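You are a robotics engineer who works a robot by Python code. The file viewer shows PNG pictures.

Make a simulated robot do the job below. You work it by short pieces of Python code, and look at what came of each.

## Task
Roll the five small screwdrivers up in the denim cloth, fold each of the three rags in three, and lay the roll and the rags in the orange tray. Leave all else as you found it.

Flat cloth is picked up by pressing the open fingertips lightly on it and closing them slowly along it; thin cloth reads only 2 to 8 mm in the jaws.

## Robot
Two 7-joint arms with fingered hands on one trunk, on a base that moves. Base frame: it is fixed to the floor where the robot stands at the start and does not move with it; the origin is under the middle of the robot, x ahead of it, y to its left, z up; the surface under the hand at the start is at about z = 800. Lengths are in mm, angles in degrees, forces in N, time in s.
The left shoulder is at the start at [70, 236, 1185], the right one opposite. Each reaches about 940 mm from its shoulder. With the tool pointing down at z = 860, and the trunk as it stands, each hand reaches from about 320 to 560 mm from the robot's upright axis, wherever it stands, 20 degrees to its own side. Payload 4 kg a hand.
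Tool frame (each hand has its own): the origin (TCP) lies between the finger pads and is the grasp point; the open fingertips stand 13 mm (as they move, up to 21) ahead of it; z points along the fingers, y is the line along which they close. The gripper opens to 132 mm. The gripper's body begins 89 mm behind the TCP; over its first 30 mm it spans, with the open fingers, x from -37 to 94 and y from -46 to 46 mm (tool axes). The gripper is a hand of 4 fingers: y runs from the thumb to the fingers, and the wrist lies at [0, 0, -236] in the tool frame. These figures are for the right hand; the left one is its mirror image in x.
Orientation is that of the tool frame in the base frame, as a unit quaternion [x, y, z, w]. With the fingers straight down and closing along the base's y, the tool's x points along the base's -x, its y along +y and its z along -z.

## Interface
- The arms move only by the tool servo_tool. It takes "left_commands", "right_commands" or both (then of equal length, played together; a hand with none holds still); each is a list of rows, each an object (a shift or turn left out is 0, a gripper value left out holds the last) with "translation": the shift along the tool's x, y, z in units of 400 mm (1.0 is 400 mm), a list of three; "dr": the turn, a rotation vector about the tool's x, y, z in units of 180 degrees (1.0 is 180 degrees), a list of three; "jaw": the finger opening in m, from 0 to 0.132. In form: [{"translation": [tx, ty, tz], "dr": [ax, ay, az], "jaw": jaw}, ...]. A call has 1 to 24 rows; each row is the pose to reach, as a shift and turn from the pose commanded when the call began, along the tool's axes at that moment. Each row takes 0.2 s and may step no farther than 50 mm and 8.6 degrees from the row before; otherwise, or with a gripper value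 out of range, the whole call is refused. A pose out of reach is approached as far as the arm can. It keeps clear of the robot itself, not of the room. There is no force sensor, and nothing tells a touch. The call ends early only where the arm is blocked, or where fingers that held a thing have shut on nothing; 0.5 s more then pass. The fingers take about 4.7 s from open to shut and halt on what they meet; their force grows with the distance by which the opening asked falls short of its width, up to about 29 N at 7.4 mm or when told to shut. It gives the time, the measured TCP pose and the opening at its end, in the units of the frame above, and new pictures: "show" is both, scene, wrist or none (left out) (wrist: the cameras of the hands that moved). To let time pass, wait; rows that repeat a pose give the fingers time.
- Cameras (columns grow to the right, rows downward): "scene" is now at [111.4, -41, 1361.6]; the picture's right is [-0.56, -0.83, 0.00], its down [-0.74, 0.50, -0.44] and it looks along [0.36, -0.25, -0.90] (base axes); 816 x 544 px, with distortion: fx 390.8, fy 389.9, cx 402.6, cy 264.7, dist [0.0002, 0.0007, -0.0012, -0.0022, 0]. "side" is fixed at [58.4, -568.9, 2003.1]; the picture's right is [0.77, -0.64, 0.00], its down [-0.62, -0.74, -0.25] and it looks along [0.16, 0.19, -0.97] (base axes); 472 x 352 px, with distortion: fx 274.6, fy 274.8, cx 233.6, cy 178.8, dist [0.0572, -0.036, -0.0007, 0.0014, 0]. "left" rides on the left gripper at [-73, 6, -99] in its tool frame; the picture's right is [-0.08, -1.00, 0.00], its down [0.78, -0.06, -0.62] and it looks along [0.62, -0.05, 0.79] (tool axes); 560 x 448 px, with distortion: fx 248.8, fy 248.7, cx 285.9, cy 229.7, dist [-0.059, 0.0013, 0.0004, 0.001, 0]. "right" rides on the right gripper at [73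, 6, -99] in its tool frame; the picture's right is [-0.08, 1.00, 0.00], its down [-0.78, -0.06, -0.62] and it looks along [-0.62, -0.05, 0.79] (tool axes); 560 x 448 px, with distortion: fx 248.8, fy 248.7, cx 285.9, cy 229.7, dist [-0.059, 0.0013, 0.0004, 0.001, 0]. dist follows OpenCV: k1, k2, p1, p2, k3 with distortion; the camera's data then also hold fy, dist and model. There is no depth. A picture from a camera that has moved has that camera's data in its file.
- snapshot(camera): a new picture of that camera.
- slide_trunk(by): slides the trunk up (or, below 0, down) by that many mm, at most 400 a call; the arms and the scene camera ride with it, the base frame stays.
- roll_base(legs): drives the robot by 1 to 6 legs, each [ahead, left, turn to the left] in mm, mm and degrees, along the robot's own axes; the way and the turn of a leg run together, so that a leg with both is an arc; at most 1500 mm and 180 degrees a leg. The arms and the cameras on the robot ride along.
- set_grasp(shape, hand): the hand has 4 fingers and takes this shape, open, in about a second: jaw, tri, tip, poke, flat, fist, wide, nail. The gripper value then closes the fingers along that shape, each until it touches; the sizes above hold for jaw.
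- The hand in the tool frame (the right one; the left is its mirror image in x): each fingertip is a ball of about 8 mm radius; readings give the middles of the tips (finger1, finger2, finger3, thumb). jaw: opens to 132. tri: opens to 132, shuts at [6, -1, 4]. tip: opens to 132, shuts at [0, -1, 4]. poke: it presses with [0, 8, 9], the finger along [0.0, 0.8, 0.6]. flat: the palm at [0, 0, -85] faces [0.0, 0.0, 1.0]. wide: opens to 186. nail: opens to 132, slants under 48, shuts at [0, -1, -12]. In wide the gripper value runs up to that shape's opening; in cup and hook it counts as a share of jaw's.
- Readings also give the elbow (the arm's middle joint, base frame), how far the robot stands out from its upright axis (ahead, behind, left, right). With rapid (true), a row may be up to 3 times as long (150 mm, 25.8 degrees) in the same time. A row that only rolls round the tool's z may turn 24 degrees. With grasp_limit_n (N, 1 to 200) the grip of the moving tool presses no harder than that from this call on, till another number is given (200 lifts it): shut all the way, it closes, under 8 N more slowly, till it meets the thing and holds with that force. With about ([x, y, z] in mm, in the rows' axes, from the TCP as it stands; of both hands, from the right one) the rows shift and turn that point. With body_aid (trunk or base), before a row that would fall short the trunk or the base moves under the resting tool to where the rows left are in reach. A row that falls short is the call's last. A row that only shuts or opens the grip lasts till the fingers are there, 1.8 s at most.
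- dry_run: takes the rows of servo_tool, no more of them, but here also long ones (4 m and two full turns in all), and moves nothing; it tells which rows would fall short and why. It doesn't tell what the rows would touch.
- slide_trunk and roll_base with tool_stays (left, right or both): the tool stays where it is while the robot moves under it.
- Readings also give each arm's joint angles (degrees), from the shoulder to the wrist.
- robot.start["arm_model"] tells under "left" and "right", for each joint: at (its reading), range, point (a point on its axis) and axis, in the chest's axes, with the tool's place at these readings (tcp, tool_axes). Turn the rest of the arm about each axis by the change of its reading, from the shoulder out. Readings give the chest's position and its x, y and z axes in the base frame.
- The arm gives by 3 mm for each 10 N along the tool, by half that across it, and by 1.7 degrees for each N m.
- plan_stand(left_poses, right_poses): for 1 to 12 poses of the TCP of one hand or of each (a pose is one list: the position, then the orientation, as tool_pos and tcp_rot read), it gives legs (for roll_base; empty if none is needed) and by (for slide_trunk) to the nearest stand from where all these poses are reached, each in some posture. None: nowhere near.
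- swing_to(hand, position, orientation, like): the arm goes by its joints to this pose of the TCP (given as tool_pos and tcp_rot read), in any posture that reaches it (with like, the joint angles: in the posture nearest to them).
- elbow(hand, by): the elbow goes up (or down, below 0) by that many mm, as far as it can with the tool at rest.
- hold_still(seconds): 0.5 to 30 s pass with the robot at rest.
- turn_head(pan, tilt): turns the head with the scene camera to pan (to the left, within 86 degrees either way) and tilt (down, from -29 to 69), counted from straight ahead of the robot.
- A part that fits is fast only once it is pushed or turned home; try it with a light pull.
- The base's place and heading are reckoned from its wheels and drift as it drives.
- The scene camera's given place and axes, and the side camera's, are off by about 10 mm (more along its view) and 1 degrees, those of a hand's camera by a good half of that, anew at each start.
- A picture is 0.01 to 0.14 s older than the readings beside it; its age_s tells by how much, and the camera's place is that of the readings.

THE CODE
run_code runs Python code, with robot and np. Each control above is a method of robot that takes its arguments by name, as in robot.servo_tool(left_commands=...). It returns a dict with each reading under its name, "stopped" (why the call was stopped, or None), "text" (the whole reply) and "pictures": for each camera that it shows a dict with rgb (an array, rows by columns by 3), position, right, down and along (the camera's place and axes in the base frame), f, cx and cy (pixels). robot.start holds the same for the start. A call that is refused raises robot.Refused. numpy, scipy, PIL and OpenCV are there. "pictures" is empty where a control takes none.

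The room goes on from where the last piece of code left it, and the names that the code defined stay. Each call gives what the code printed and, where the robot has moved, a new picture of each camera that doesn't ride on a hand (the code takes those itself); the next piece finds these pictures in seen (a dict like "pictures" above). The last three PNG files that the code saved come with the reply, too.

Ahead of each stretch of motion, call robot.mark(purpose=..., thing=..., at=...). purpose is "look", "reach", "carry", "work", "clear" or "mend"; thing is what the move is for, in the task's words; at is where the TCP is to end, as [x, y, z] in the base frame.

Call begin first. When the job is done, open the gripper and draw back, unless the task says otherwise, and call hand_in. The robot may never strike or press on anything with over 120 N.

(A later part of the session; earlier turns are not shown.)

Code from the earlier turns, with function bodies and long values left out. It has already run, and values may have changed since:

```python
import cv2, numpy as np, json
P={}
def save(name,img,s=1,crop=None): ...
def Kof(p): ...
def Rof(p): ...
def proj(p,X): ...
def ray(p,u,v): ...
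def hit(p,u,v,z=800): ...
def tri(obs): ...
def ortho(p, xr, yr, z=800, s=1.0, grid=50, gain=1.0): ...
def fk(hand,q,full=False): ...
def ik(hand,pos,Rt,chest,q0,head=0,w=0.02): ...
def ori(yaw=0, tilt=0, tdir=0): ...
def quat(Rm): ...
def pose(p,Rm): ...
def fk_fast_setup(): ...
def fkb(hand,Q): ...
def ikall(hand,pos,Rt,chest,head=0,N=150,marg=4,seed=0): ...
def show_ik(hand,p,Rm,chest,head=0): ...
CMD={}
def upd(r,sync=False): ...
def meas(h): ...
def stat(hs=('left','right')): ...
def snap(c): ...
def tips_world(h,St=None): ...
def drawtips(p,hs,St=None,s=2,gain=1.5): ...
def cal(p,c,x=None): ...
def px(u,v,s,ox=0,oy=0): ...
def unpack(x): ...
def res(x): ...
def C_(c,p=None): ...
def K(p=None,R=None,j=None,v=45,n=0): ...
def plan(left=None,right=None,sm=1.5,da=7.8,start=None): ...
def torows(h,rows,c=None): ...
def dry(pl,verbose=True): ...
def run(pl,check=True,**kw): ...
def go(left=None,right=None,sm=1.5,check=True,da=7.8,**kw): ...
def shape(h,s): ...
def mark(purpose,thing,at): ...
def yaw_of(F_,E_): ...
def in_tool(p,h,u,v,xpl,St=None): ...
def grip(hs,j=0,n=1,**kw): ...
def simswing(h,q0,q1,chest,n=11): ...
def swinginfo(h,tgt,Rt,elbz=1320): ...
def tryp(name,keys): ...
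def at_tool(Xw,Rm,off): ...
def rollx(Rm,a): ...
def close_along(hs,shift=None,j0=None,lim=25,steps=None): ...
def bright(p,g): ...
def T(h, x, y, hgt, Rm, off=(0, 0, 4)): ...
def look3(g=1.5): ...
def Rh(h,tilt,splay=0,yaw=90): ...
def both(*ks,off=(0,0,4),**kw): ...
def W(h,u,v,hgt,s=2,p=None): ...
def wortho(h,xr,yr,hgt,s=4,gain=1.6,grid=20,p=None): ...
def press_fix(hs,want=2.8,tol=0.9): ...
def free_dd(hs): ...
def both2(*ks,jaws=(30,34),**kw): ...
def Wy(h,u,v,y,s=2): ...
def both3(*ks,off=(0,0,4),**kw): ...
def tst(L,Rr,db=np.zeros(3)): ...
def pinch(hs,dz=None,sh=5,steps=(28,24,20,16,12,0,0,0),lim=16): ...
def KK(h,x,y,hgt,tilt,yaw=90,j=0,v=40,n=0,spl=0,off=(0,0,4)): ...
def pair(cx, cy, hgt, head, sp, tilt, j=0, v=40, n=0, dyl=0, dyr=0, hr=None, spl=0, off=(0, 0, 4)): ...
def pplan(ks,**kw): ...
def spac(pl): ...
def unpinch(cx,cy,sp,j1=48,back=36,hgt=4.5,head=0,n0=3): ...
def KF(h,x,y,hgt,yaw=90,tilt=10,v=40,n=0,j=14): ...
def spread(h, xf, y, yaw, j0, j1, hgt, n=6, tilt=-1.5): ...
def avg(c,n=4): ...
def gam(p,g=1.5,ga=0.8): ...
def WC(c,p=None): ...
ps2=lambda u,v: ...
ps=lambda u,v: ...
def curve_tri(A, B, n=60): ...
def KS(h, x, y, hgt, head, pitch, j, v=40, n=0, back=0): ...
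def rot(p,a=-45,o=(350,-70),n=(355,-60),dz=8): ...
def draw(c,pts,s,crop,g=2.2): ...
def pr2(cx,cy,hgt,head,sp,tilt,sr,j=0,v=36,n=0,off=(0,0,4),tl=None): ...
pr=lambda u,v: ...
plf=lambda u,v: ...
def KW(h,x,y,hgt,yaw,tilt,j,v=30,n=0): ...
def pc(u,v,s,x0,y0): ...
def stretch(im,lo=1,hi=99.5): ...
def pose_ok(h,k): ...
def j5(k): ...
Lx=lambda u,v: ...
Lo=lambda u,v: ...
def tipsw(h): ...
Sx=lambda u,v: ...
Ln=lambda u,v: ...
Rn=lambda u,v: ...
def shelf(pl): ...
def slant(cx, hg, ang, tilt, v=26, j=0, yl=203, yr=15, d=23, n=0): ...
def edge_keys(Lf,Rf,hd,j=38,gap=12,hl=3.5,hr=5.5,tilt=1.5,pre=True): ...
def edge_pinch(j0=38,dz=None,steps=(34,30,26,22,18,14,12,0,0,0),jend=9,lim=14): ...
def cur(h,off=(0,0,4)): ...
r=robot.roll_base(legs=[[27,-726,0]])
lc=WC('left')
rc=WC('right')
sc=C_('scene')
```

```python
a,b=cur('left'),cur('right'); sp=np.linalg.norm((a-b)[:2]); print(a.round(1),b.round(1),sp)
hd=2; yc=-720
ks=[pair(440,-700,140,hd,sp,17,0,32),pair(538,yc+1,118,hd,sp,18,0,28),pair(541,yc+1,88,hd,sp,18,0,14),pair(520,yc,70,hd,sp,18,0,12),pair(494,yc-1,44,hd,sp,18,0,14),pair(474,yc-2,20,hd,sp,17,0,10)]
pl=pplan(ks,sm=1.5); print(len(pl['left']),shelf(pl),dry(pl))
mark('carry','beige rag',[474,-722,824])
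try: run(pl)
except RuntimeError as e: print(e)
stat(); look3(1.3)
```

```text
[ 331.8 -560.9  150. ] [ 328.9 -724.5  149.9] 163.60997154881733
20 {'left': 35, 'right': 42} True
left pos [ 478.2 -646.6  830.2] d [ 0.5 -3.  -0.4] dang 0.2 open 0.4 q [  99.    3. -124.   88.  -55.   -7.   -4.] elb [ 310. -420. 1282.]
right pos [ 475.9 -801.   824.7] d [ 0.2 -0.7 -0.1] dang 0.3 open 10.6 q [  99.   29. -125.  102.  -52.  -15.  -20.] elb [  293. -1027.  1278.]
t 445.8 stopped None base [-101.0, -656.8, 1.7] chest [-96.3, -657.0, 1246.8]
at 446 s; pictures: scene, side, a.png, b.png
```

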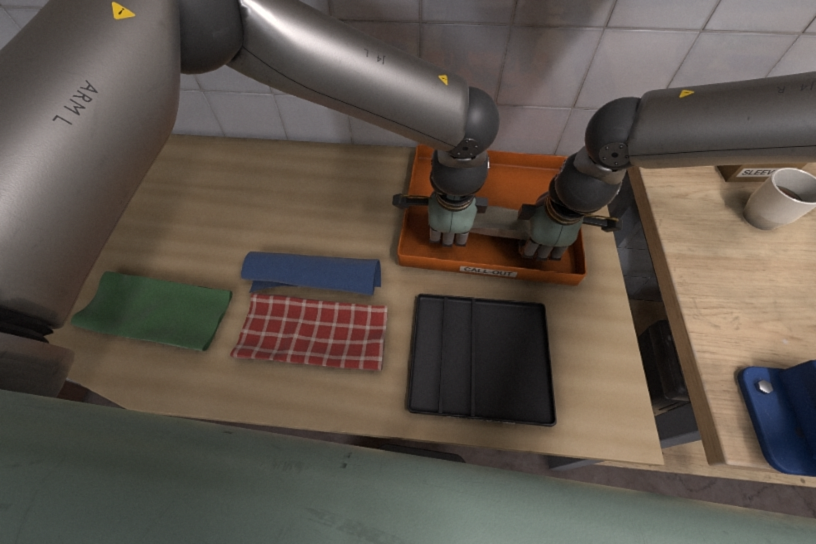

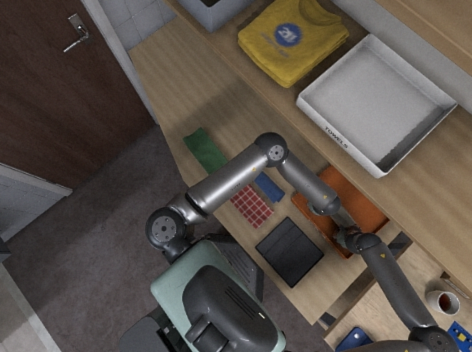

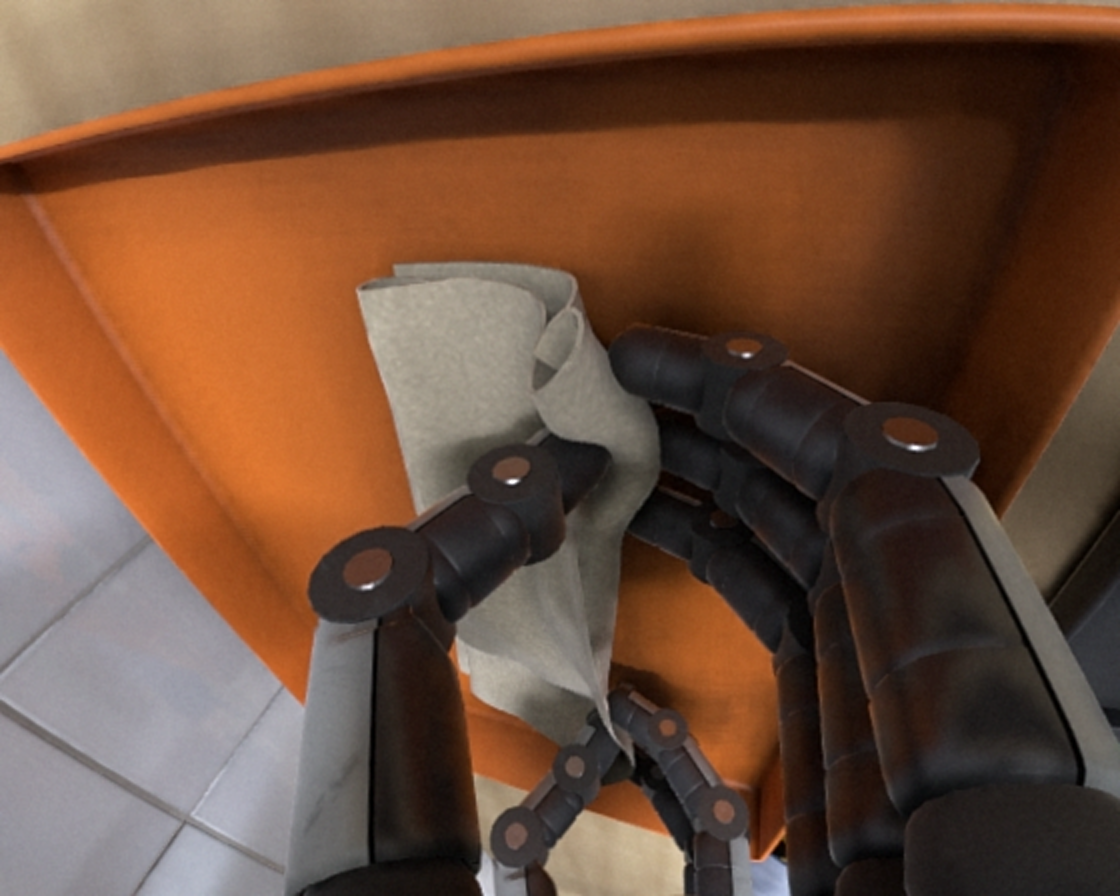

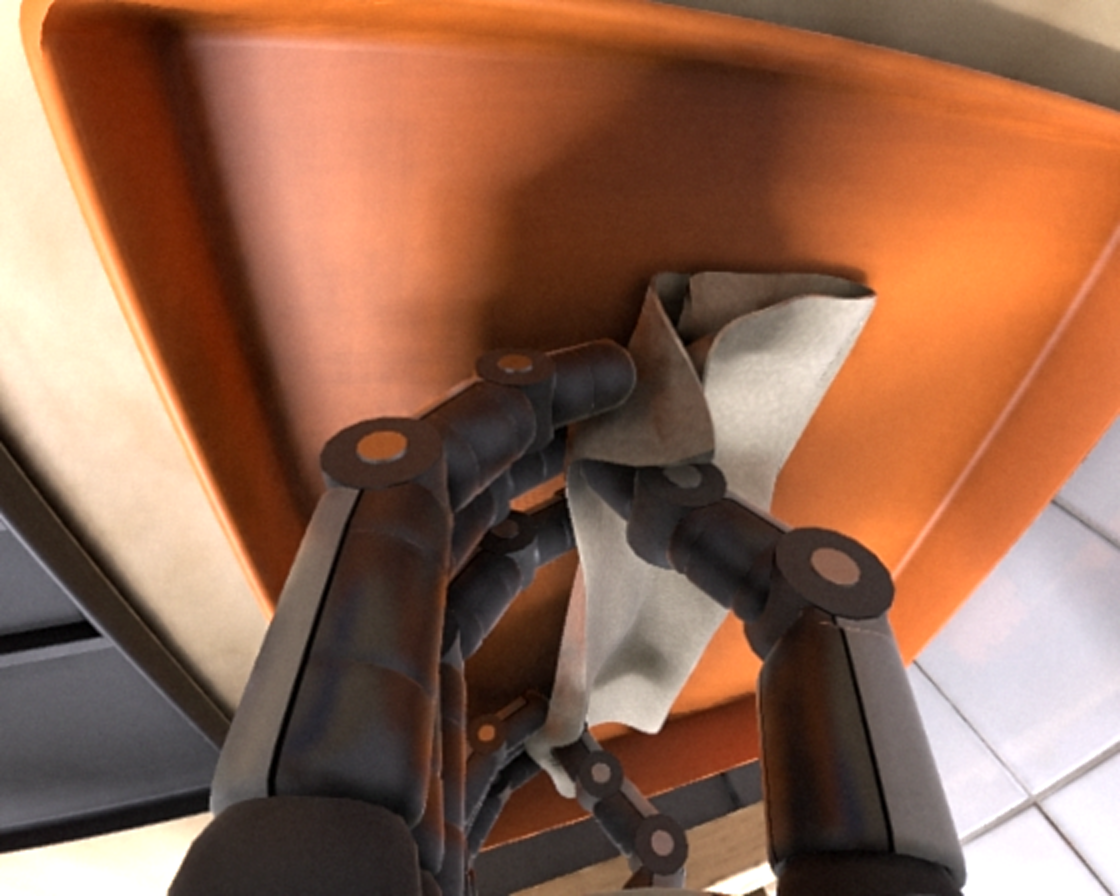

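```python
ks=[pair(473,yc-2,20,hd,sp,17,26,10,4),pair(462,yc-2,25,hd,sp,14,26,8),pair(452,yc-2,38,hd,sp,12,26,10),pair(470,yc-2,62,hd,sp,10,14,16)]
pl=pplan(ks,sm=1.0); print(len(pl['left']),shelf(pl),dry(pl))
mark('clear','beige rag',[470,-722,866])
try: run(pl)
except RuntimeError as e: print(e)
stat(); look3(1.3)
a=wortho('left',(390,590),(-720,-560),9,s=3.5,gain=1.3); b=wortho('right',(390,590),(-880,-720),9,s=3.5,gain=1.5)
save('c.png',np.hstack([a,b]))
```

```text
10 {'left': 107, 'right': 113} True
left pos [ 474.2 -642.7  872. ] d [ 0.1  0.9 -0.7] dang 0.2 open 13.3 q [ 102.    4. -120.   86.  -60.    4.   -7.] elb [ 306. -413. 1306.]
right pos [ 471.7 -801.   867.2] d [-0.5 -0.7  0.3] dang 0.2 open 13.3 q [ 104.   28. -123.  100.  -58.   -2.  -20.] elb [  291. -1022.  1307.]
t 449.5 stopped None base [-101.0, -656.8, 1.7] chest [-96.5, -657.1, 1246.3]
at 450 s; pictures: scene, side, a.png, b.png, c.png
```

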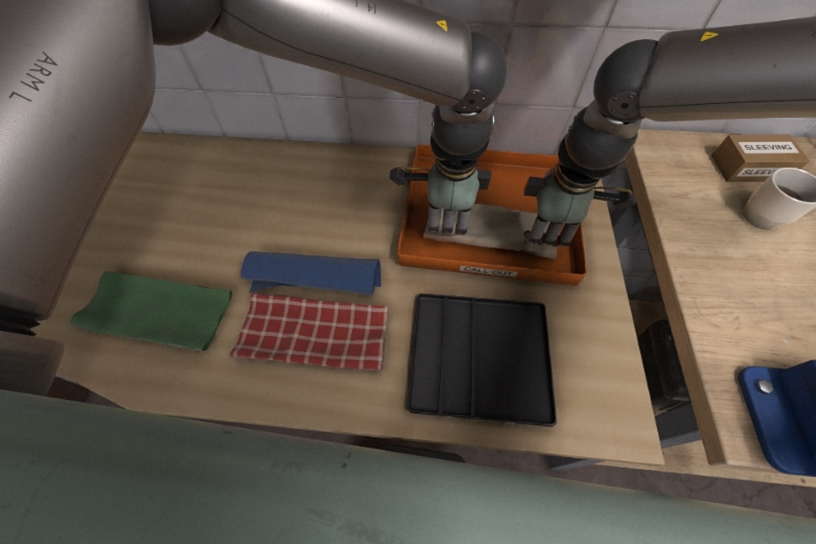

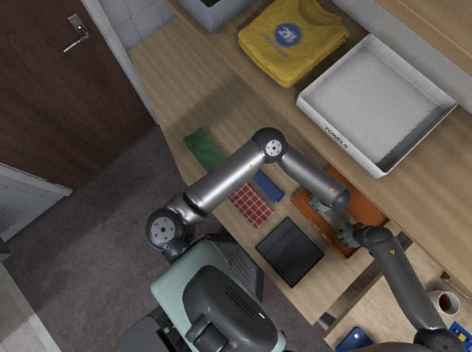

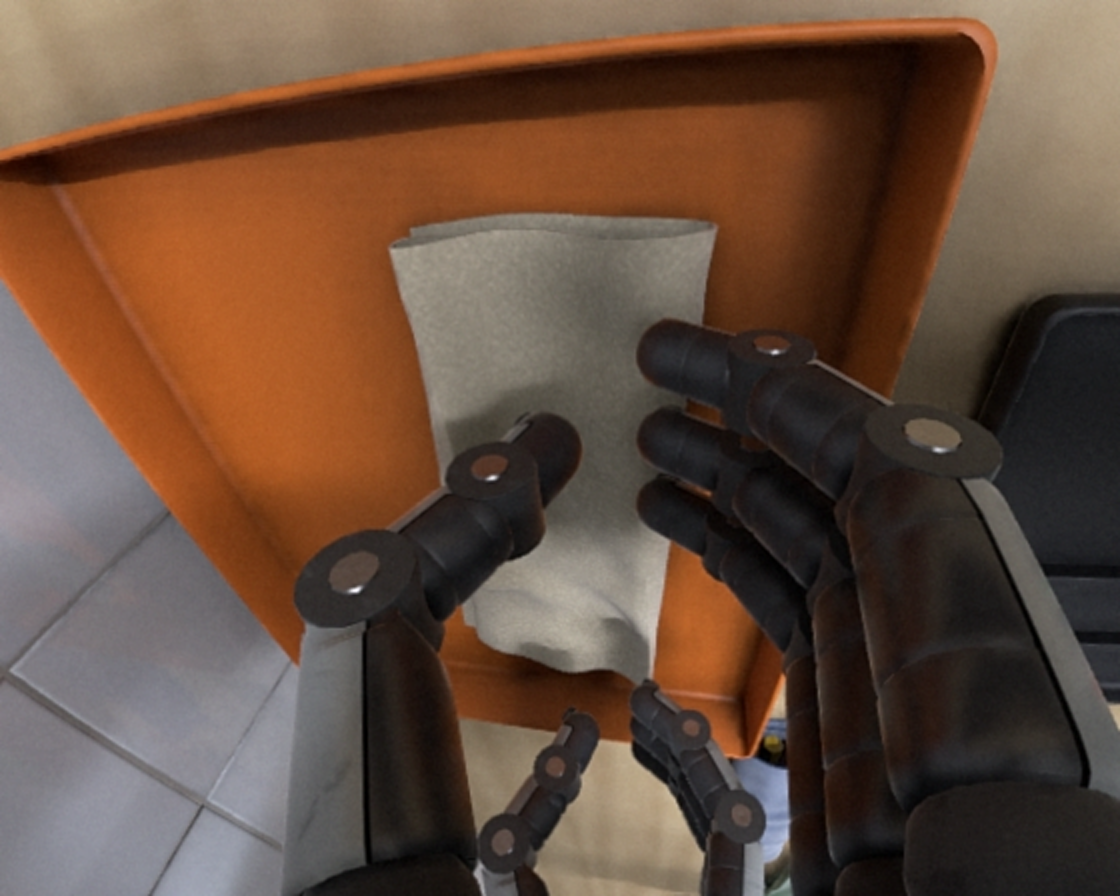

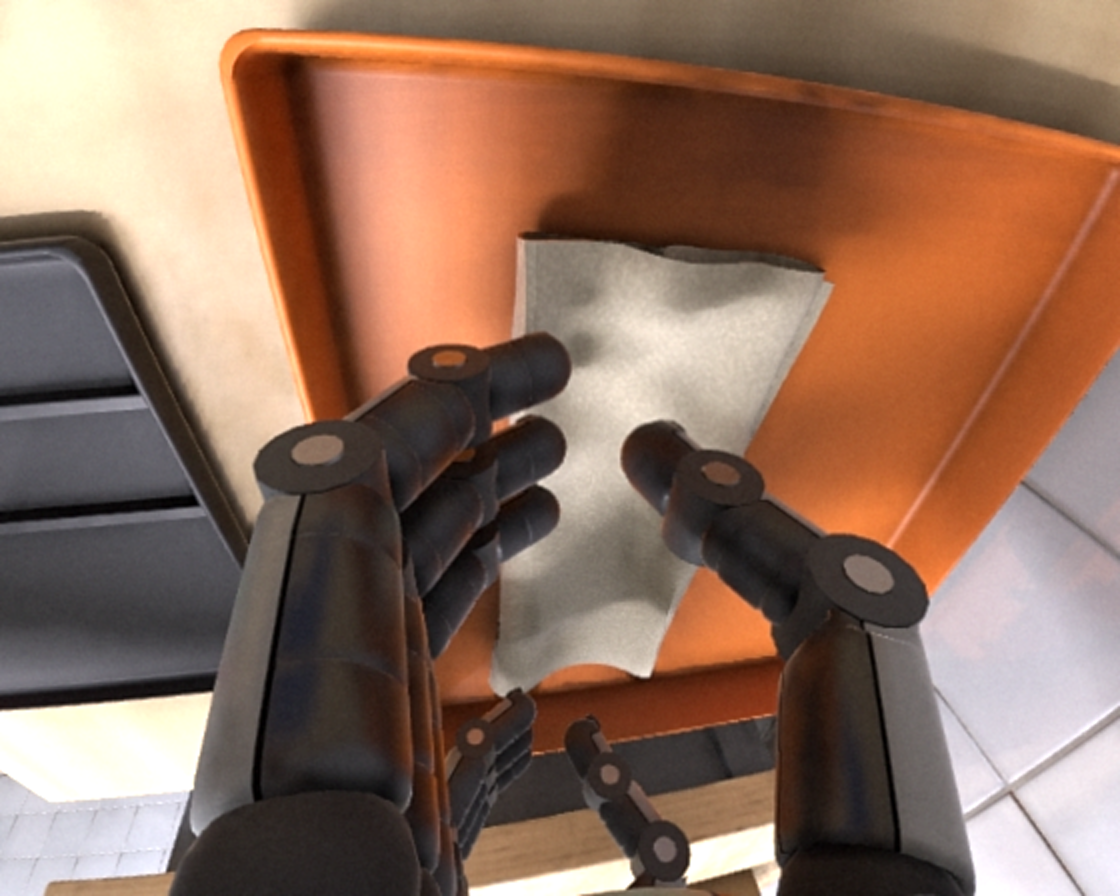

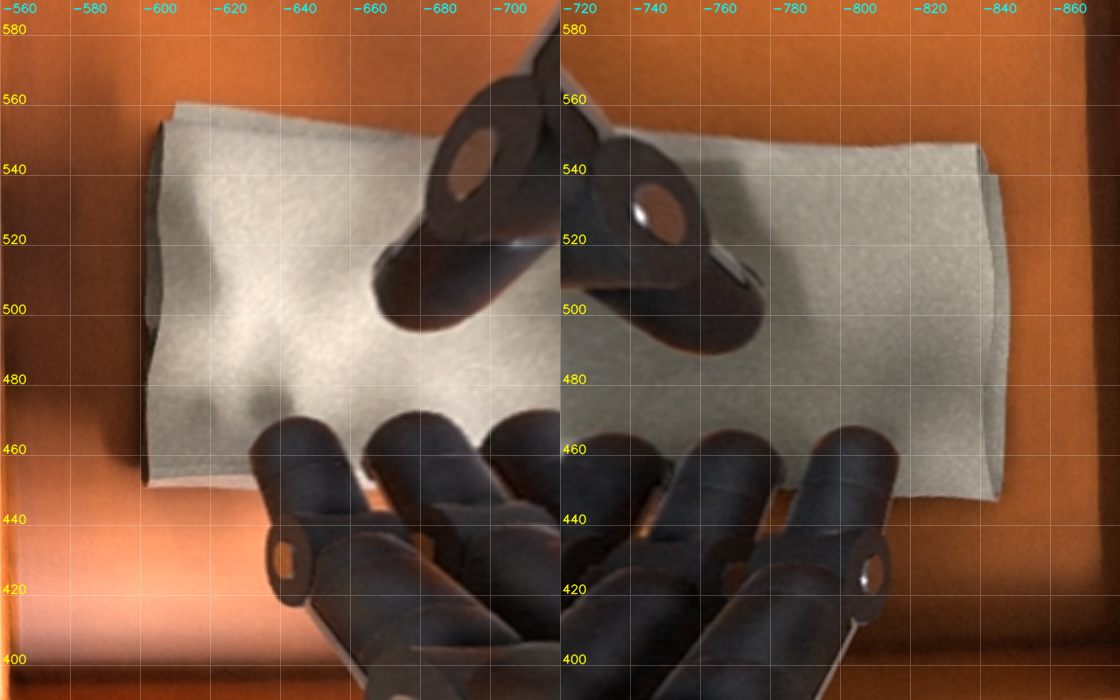

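```python
avg('scene',6); sc=C_('scene')
save('c.png',ortho(sc,(140,440),(-600,-230),z=822,s=3,gain=1.7))
save('a.png',stretch(P['scene']['rgb'][240:305,230:395]),7)
Lk=[KK('left',440,-560,75,6,92,80,34),KK('left',356,-340,62,0,92,80,34),KK('left',356,-340,8,0,92,80,10)]
Rk=[KK('right',445,-710,75,6,92,80,34),KK('right',360,-475,62,0,92,80,34),KK('right',360,-475,8,0,92,80,10)]
pl=plan(Lk,Rk,sm=1.5); print(len(pl['left']),spac(pl),shelf(pl),dry(pl)); pose_ok('right',Rk[-1]); pose_ok('left',Lk[-1])
```

```text
18 [162, 158, 153, 150, 148, 146, 144, 142, 140, 138, 136, 135, 135, 135, 135, 135, 135, 135] {'left': 92, 'right': 98} True
right [ 360.  -471.5  813. ] NONE 7
left [ 363.67447755 -343.3         818.79619289] 33 margin 21 [  98.   54. -123.  108.  -63.   -4.  -35.] elb [ 197. -155. 1261.] elb z 1186..1355
at 450 s; pictures: scene, side, c.png, a.png
```

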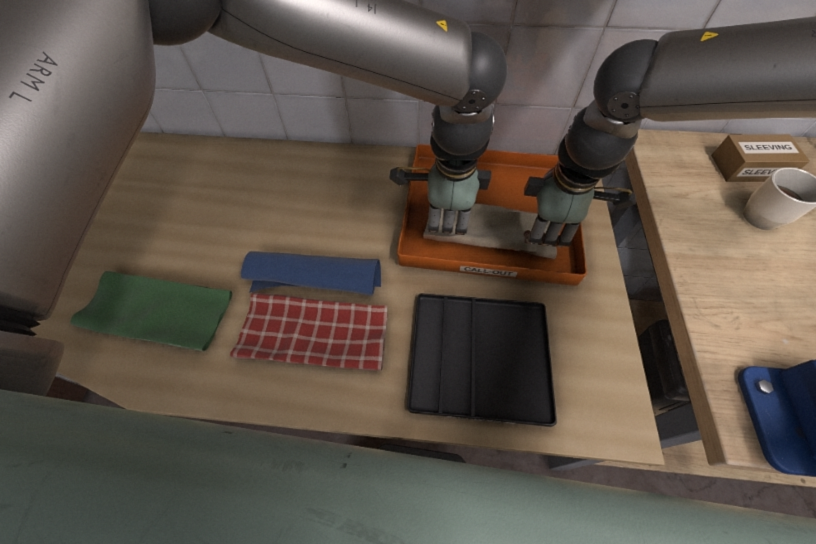

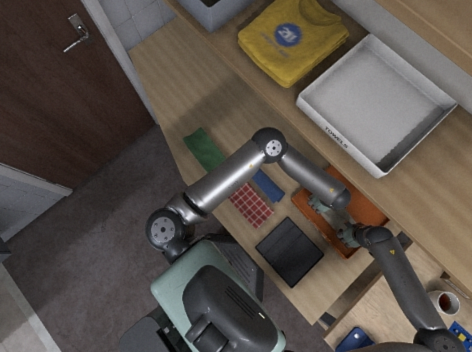

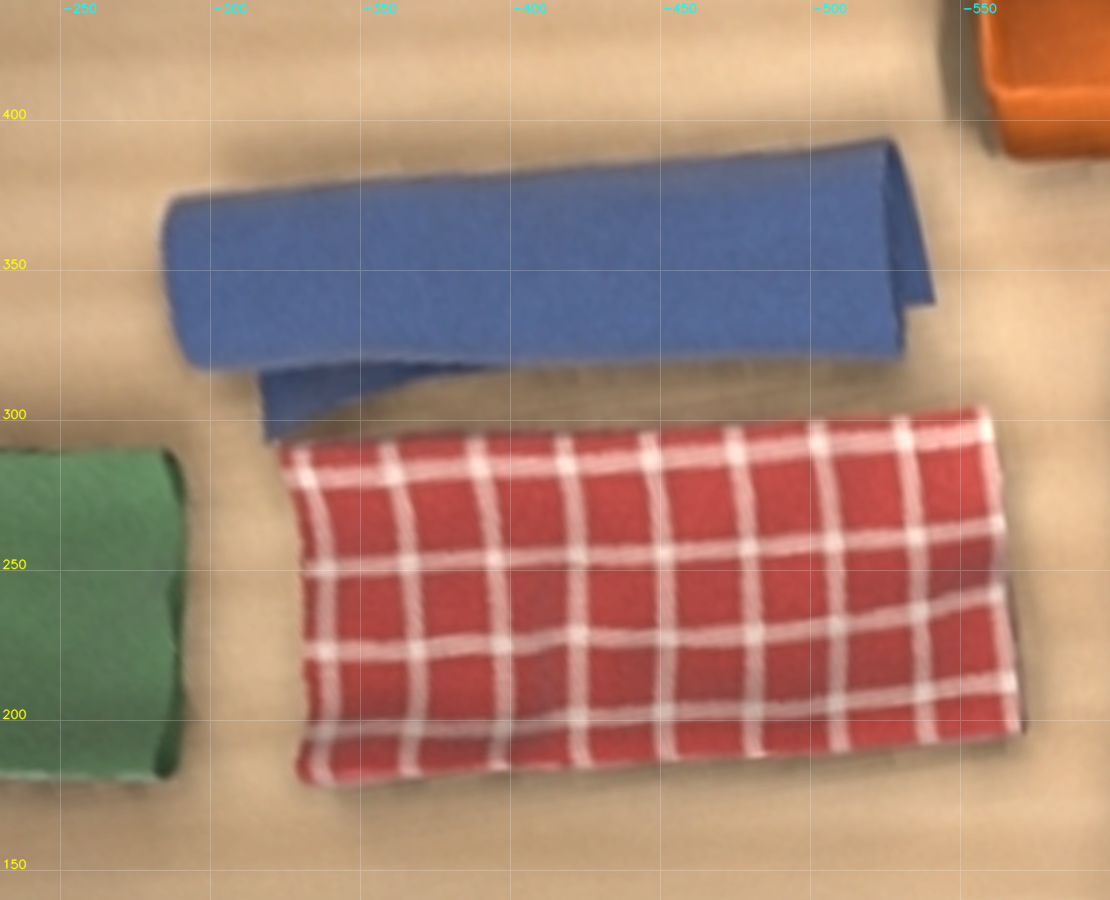

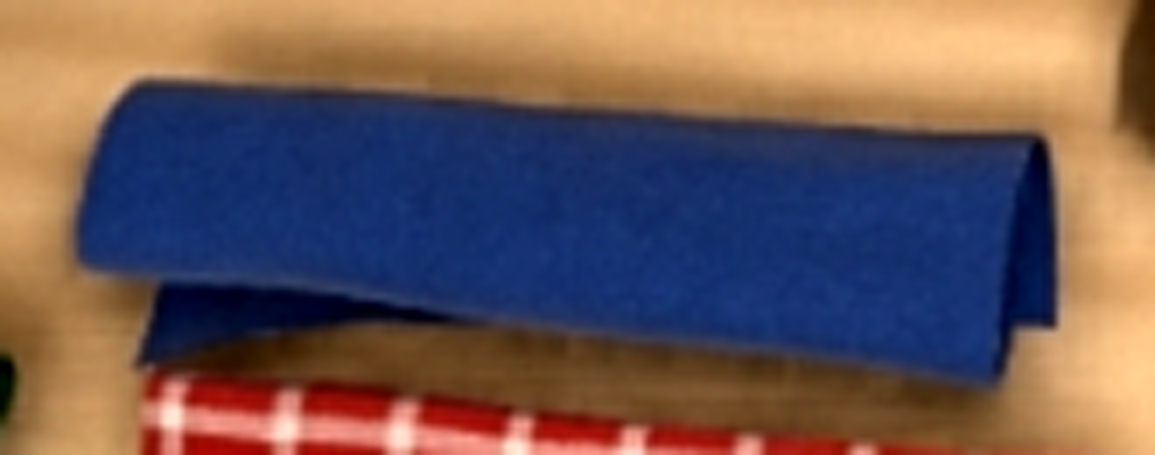

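```python
Lk=[KK('left',440,-560,75,7,92,68,34),KK('left',349,-338,56,1.5,92,68,30)]
Rk=[KK('right',445,-712,75,7,92,76,34),KK('right',356,-475,56,1.5,92,76,30)]
pl=plan(Lk,Rk,sm=1.8); print(len(pl['left']),spac(pl),shelf(pl))
mark('reach','the roll',[352,-406,860])
try: run(pl)
except RuntimeError as e: print(e)
stat(); look3(1.5)
a=wortho('left',(270,430),(-410,-260),16,s=4,gain=1.6); b=wortho('right',(270,430),(-560,-410),16,s=4,gain=1.6)
save('c.png',np.hstack([a,b]))
```

```text
14 [162, 159, 156, 152, 150, 148, 147, 145, 144, 142, 140, 139, 137, 137] {'left': 93, 'right': 99}
left pos [ 356.5 -340.6  866.7] d [-0.1  0.7 -0.1] dang 0.3 open 67.6 q [ 106.   55. -124.  114.  -67.   -1.  -32.] elb [ 174. -145. 1290.]
right pos [ 356.1 -471.8  860.9] d [ 0.2 -0.3 -0.1] dang 0.2 open 75.6 q [  96.  -20. -112.   71.  -69.   11.    1.] elb [ 288. -739. 1267.]
t 453.4 stopped None base [-101.0, -656.8, 1.7] chest [-97.3, -653.5, 1245.8]
at 453 s; pictures: scene, side, a.png, b.png, c.png
```

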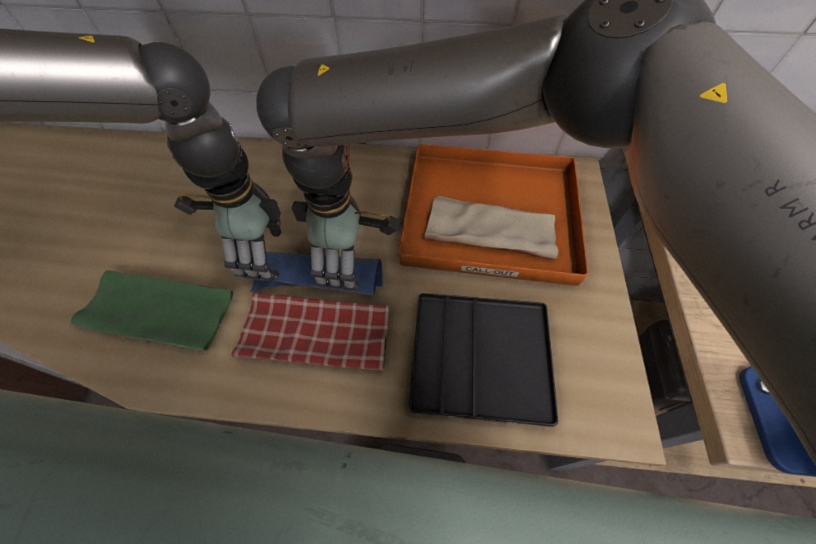

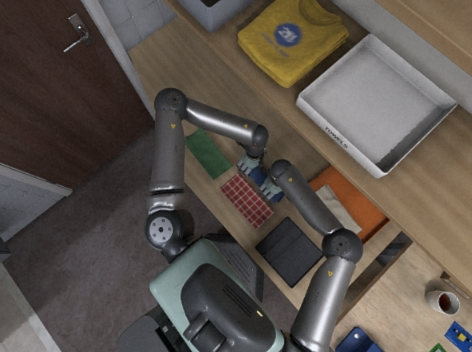

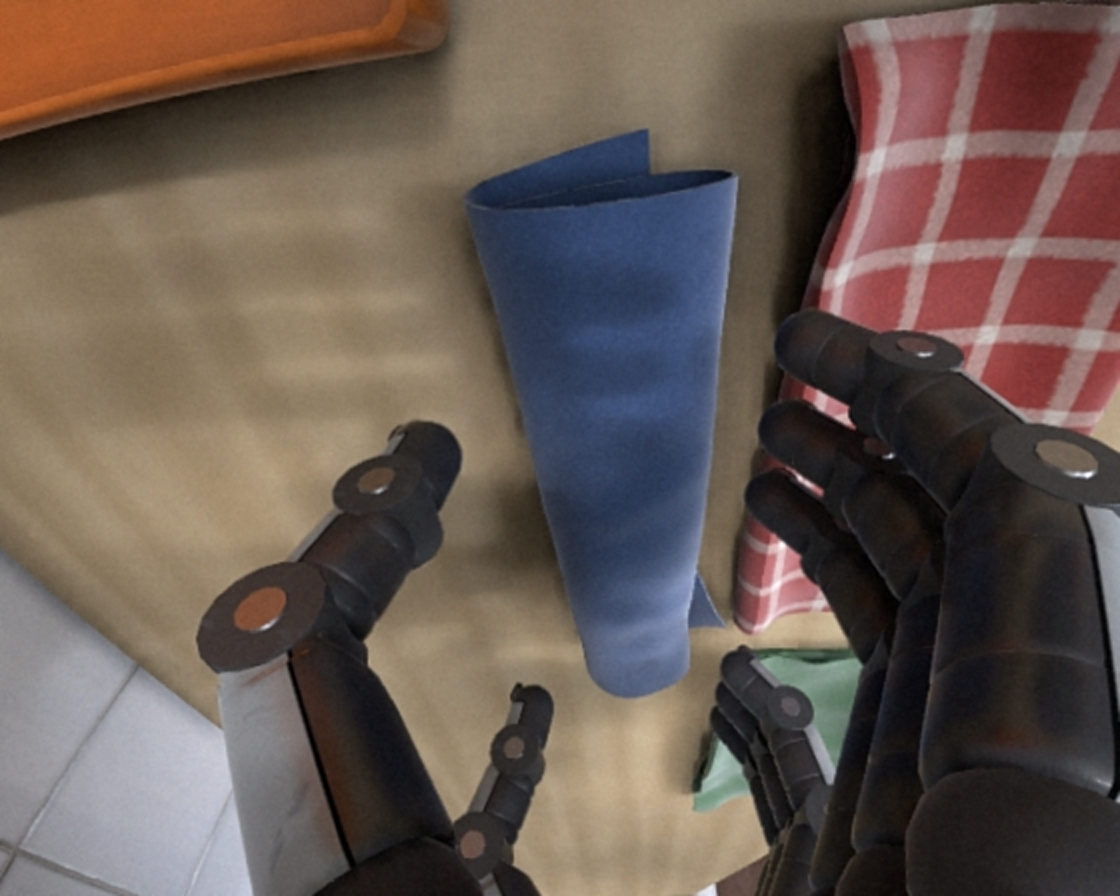

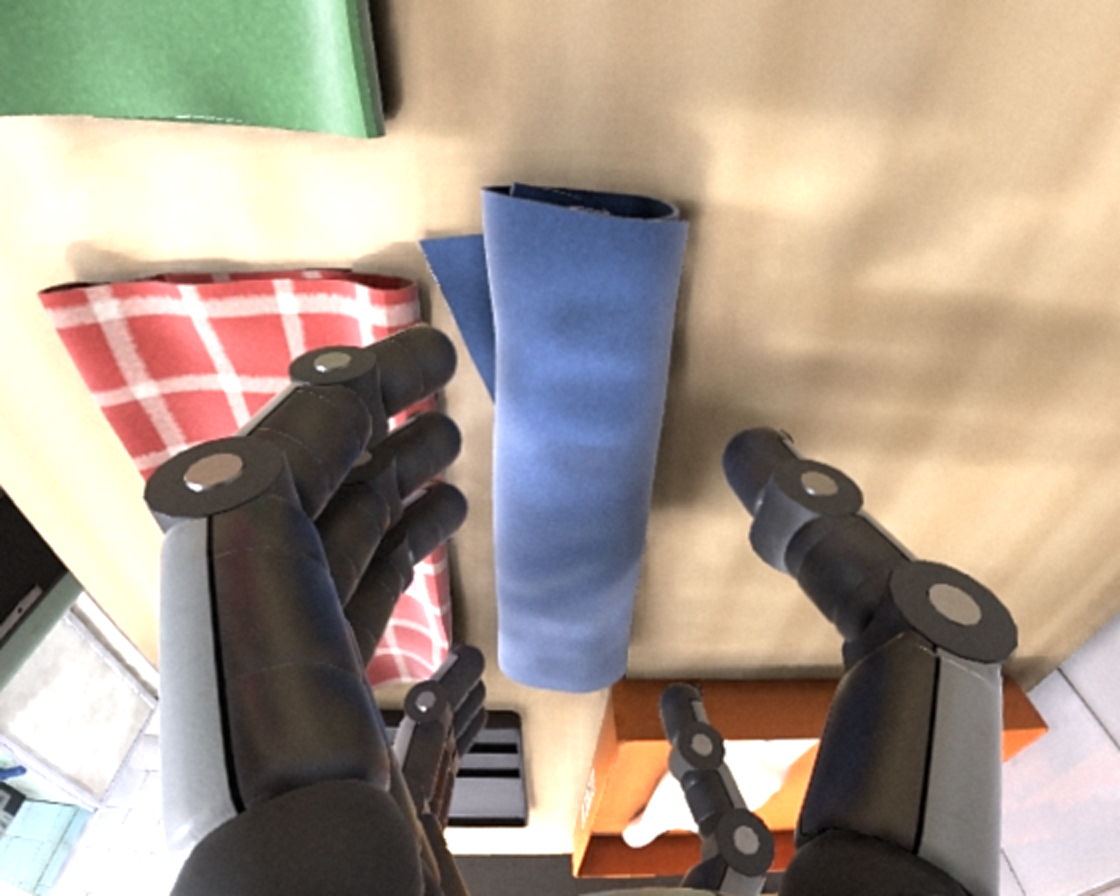

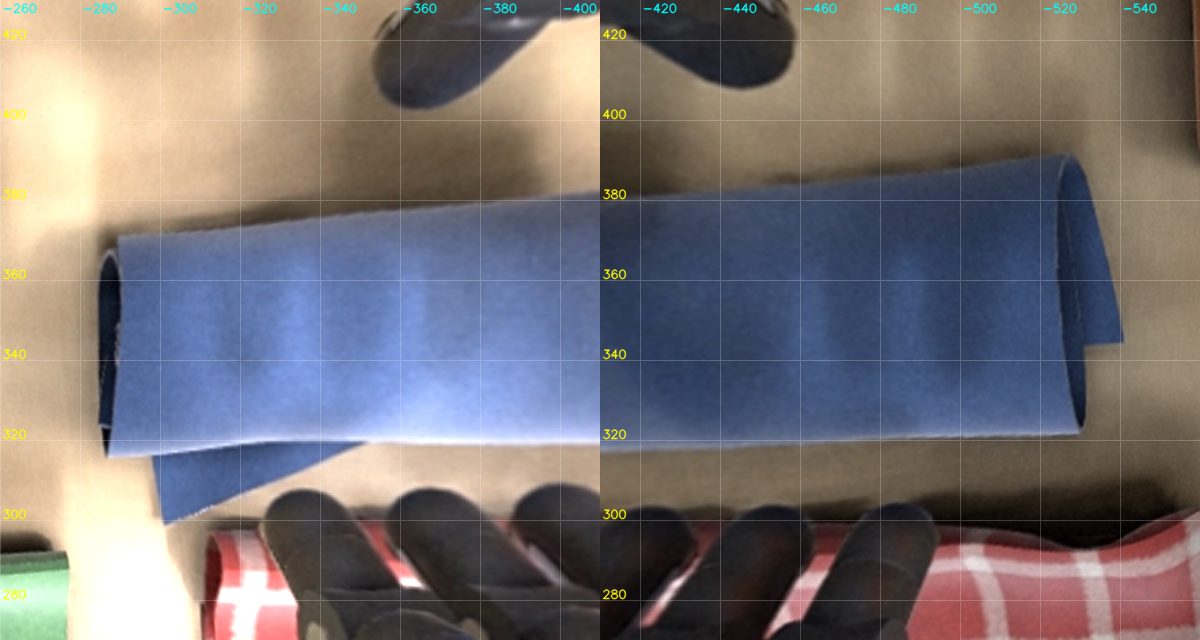

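```python
Lk=[KK('left',348.5,-340,26,0.5,92,68,16),KK('left',348.5,-340,7.2,0,92,68,9)]
Rk=[KK('right',354,-475,26,0.5,92,74,16),KK('right',354,-475,8.6,0,92,74,9)]
mark('reach','the roll',[351,-407,812])
try:
    go(Lk,Rk,sm=1.2); stat()
    mark('work','the roll: grip',[351,-407,812])
    pl={h:[(CMD[h][0],CMD[h][1],j) for j in js] for h,js in(('left',(62,56,50,44,38,32,26,6,6,6)),('right',(68,62,56,50,44,38,30,6,6,6)))}
    run(pl,check=False,grasp_limit_n=14)
except RuntimeError as e: print(e)
stat(); look3(1.8)
```

```text
left pos [ 355.4 -342.3  817.4] d [-0.8  1.  -0.6] dang 0.1 open 67.6 q [  97.   53. -121.  109.  -64.   -5.  -35.] elb [ 188. -153. 1258.]
right pos [ 353.4 -471.7  813.2] d [-0.6 -0.2 -0.4] dang 0.2 open 74.9 q [  90.  -21. -116.   65.  -66.   11.   -2.] elb [ 284. -730. 1235.]
t 455.1 stopped None base [-101.0, -656.8, 1.7] chest [-97.5, -653.4, 1247.6]
left pos [ 355.6 -343.   818.5] d [-0.6  0.3  0.5] dang 0.1 open 22.4 q [  97.   53. -121.  109.  -64.   -5.  -35.] elb [ 188. -153. 1259.]
right pos [ 353.2 -471.6  814.1] d [-0.8 -0.1  0.5] dang 0.2 open 23.6 q [  90.  -21. -116.   65.  -66.   11.   -2.] elb [ 284. -730. 1235.]
t 460.0 stopped None base [-101.1, -656.8, 1.7] chest [-97.8, -653.8, 1247.6]
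at 460 s; pictures: scene, side, a.png, b.png
```

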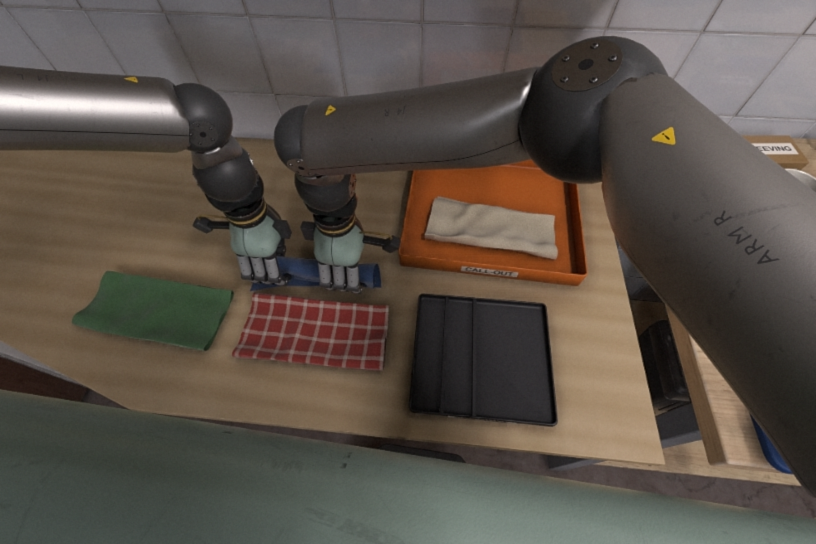

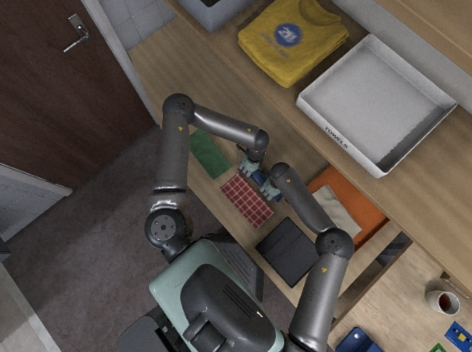

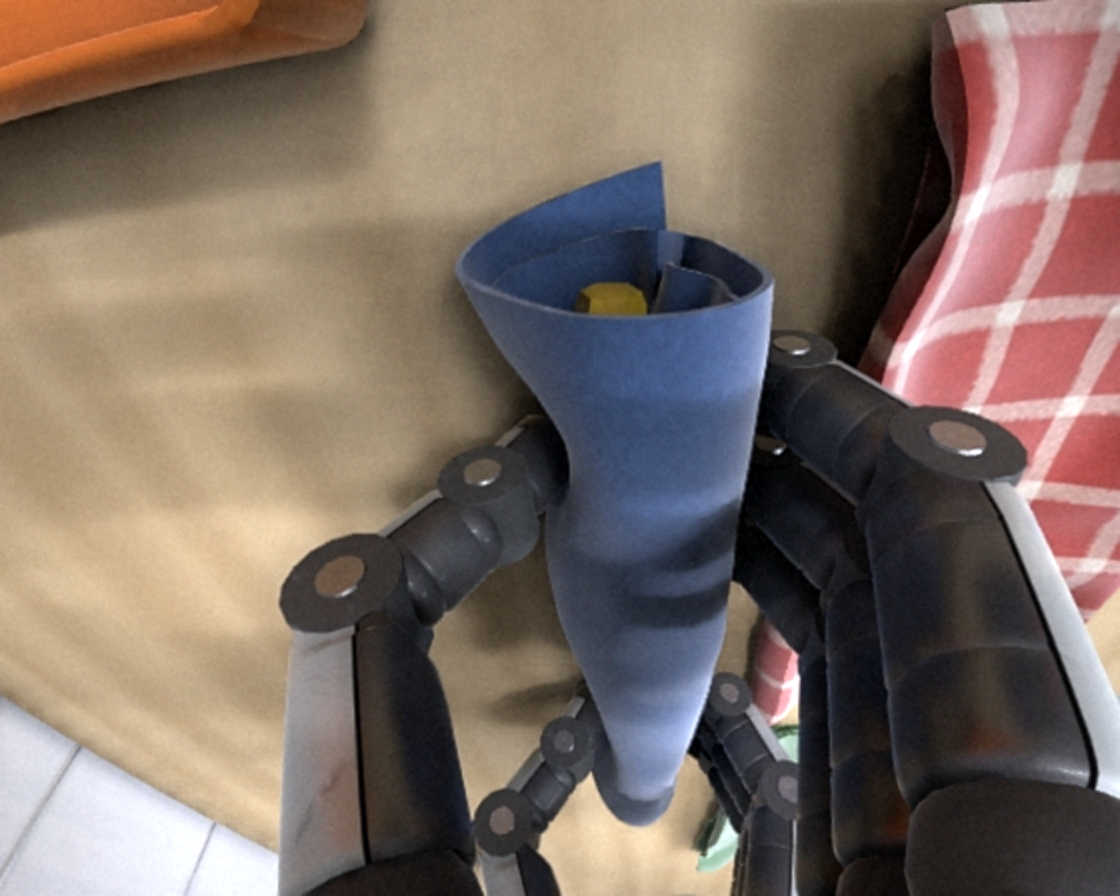

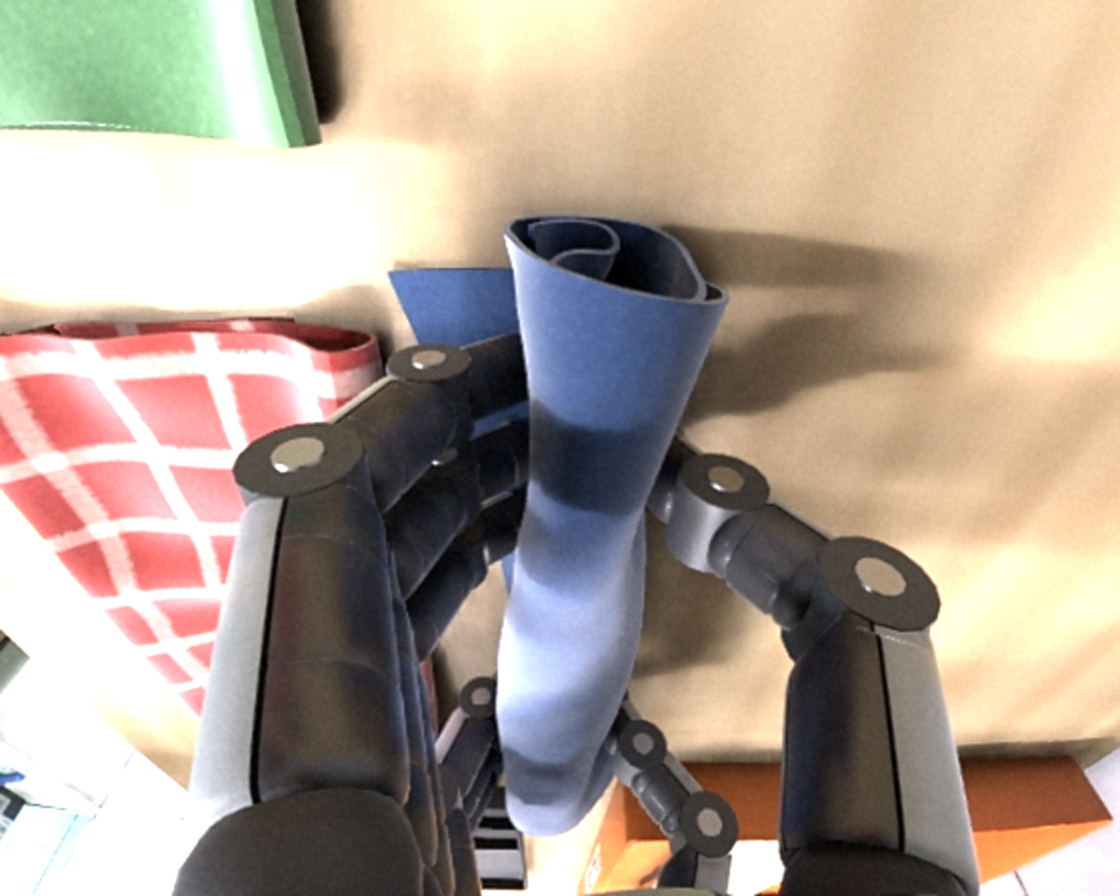

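```python
spr=135.1; hd=2.3
ks=[pair(351.3,-407.5,30,hd,spr,0,6,9,hr=31),pair(362,-415,80,hd,spr,4,6,18,hr=81),pair(395,-440,125,hd,spr,9,6,22,hr=126)]
pl=pplan(ks,sm=1.8); print(len(pl['left']),shelf(pl),dry(pl))
mark('carry','the roll',[395,-440,930])
try: run(pl)
except RuntimeError as e: print(e)
stat(); look3(1.8)
save('c.png',stretch(P['scene']['rgb'][150:320,210:430]),5)
```

```text
10 {'left': 43, 'right': 48} True
left pos [ 399.4 -374.9  935.6] d [ 0.1  0.9 -0.1] dang 0.3 open 22.0 q [ 109.   52. -114.  116.  -72.   -2.  -26.] elb [ 183. -156. 1310.]
right pos [ 397.  -503.7  931.5] d [-0.1  0.3  0.5] dang 0.2 open 22.4 q [ 104.  -13. -109.   80.  -71.    8.    2.] elb [ 296. -777. 1320.]
t 462.8 stopped None base [-101.1, -656.8, 1.7] chest [-96.8, -653.7, 1246.9]
at 463 s; pictures: scene, side, a.png, b.png, c.png
```

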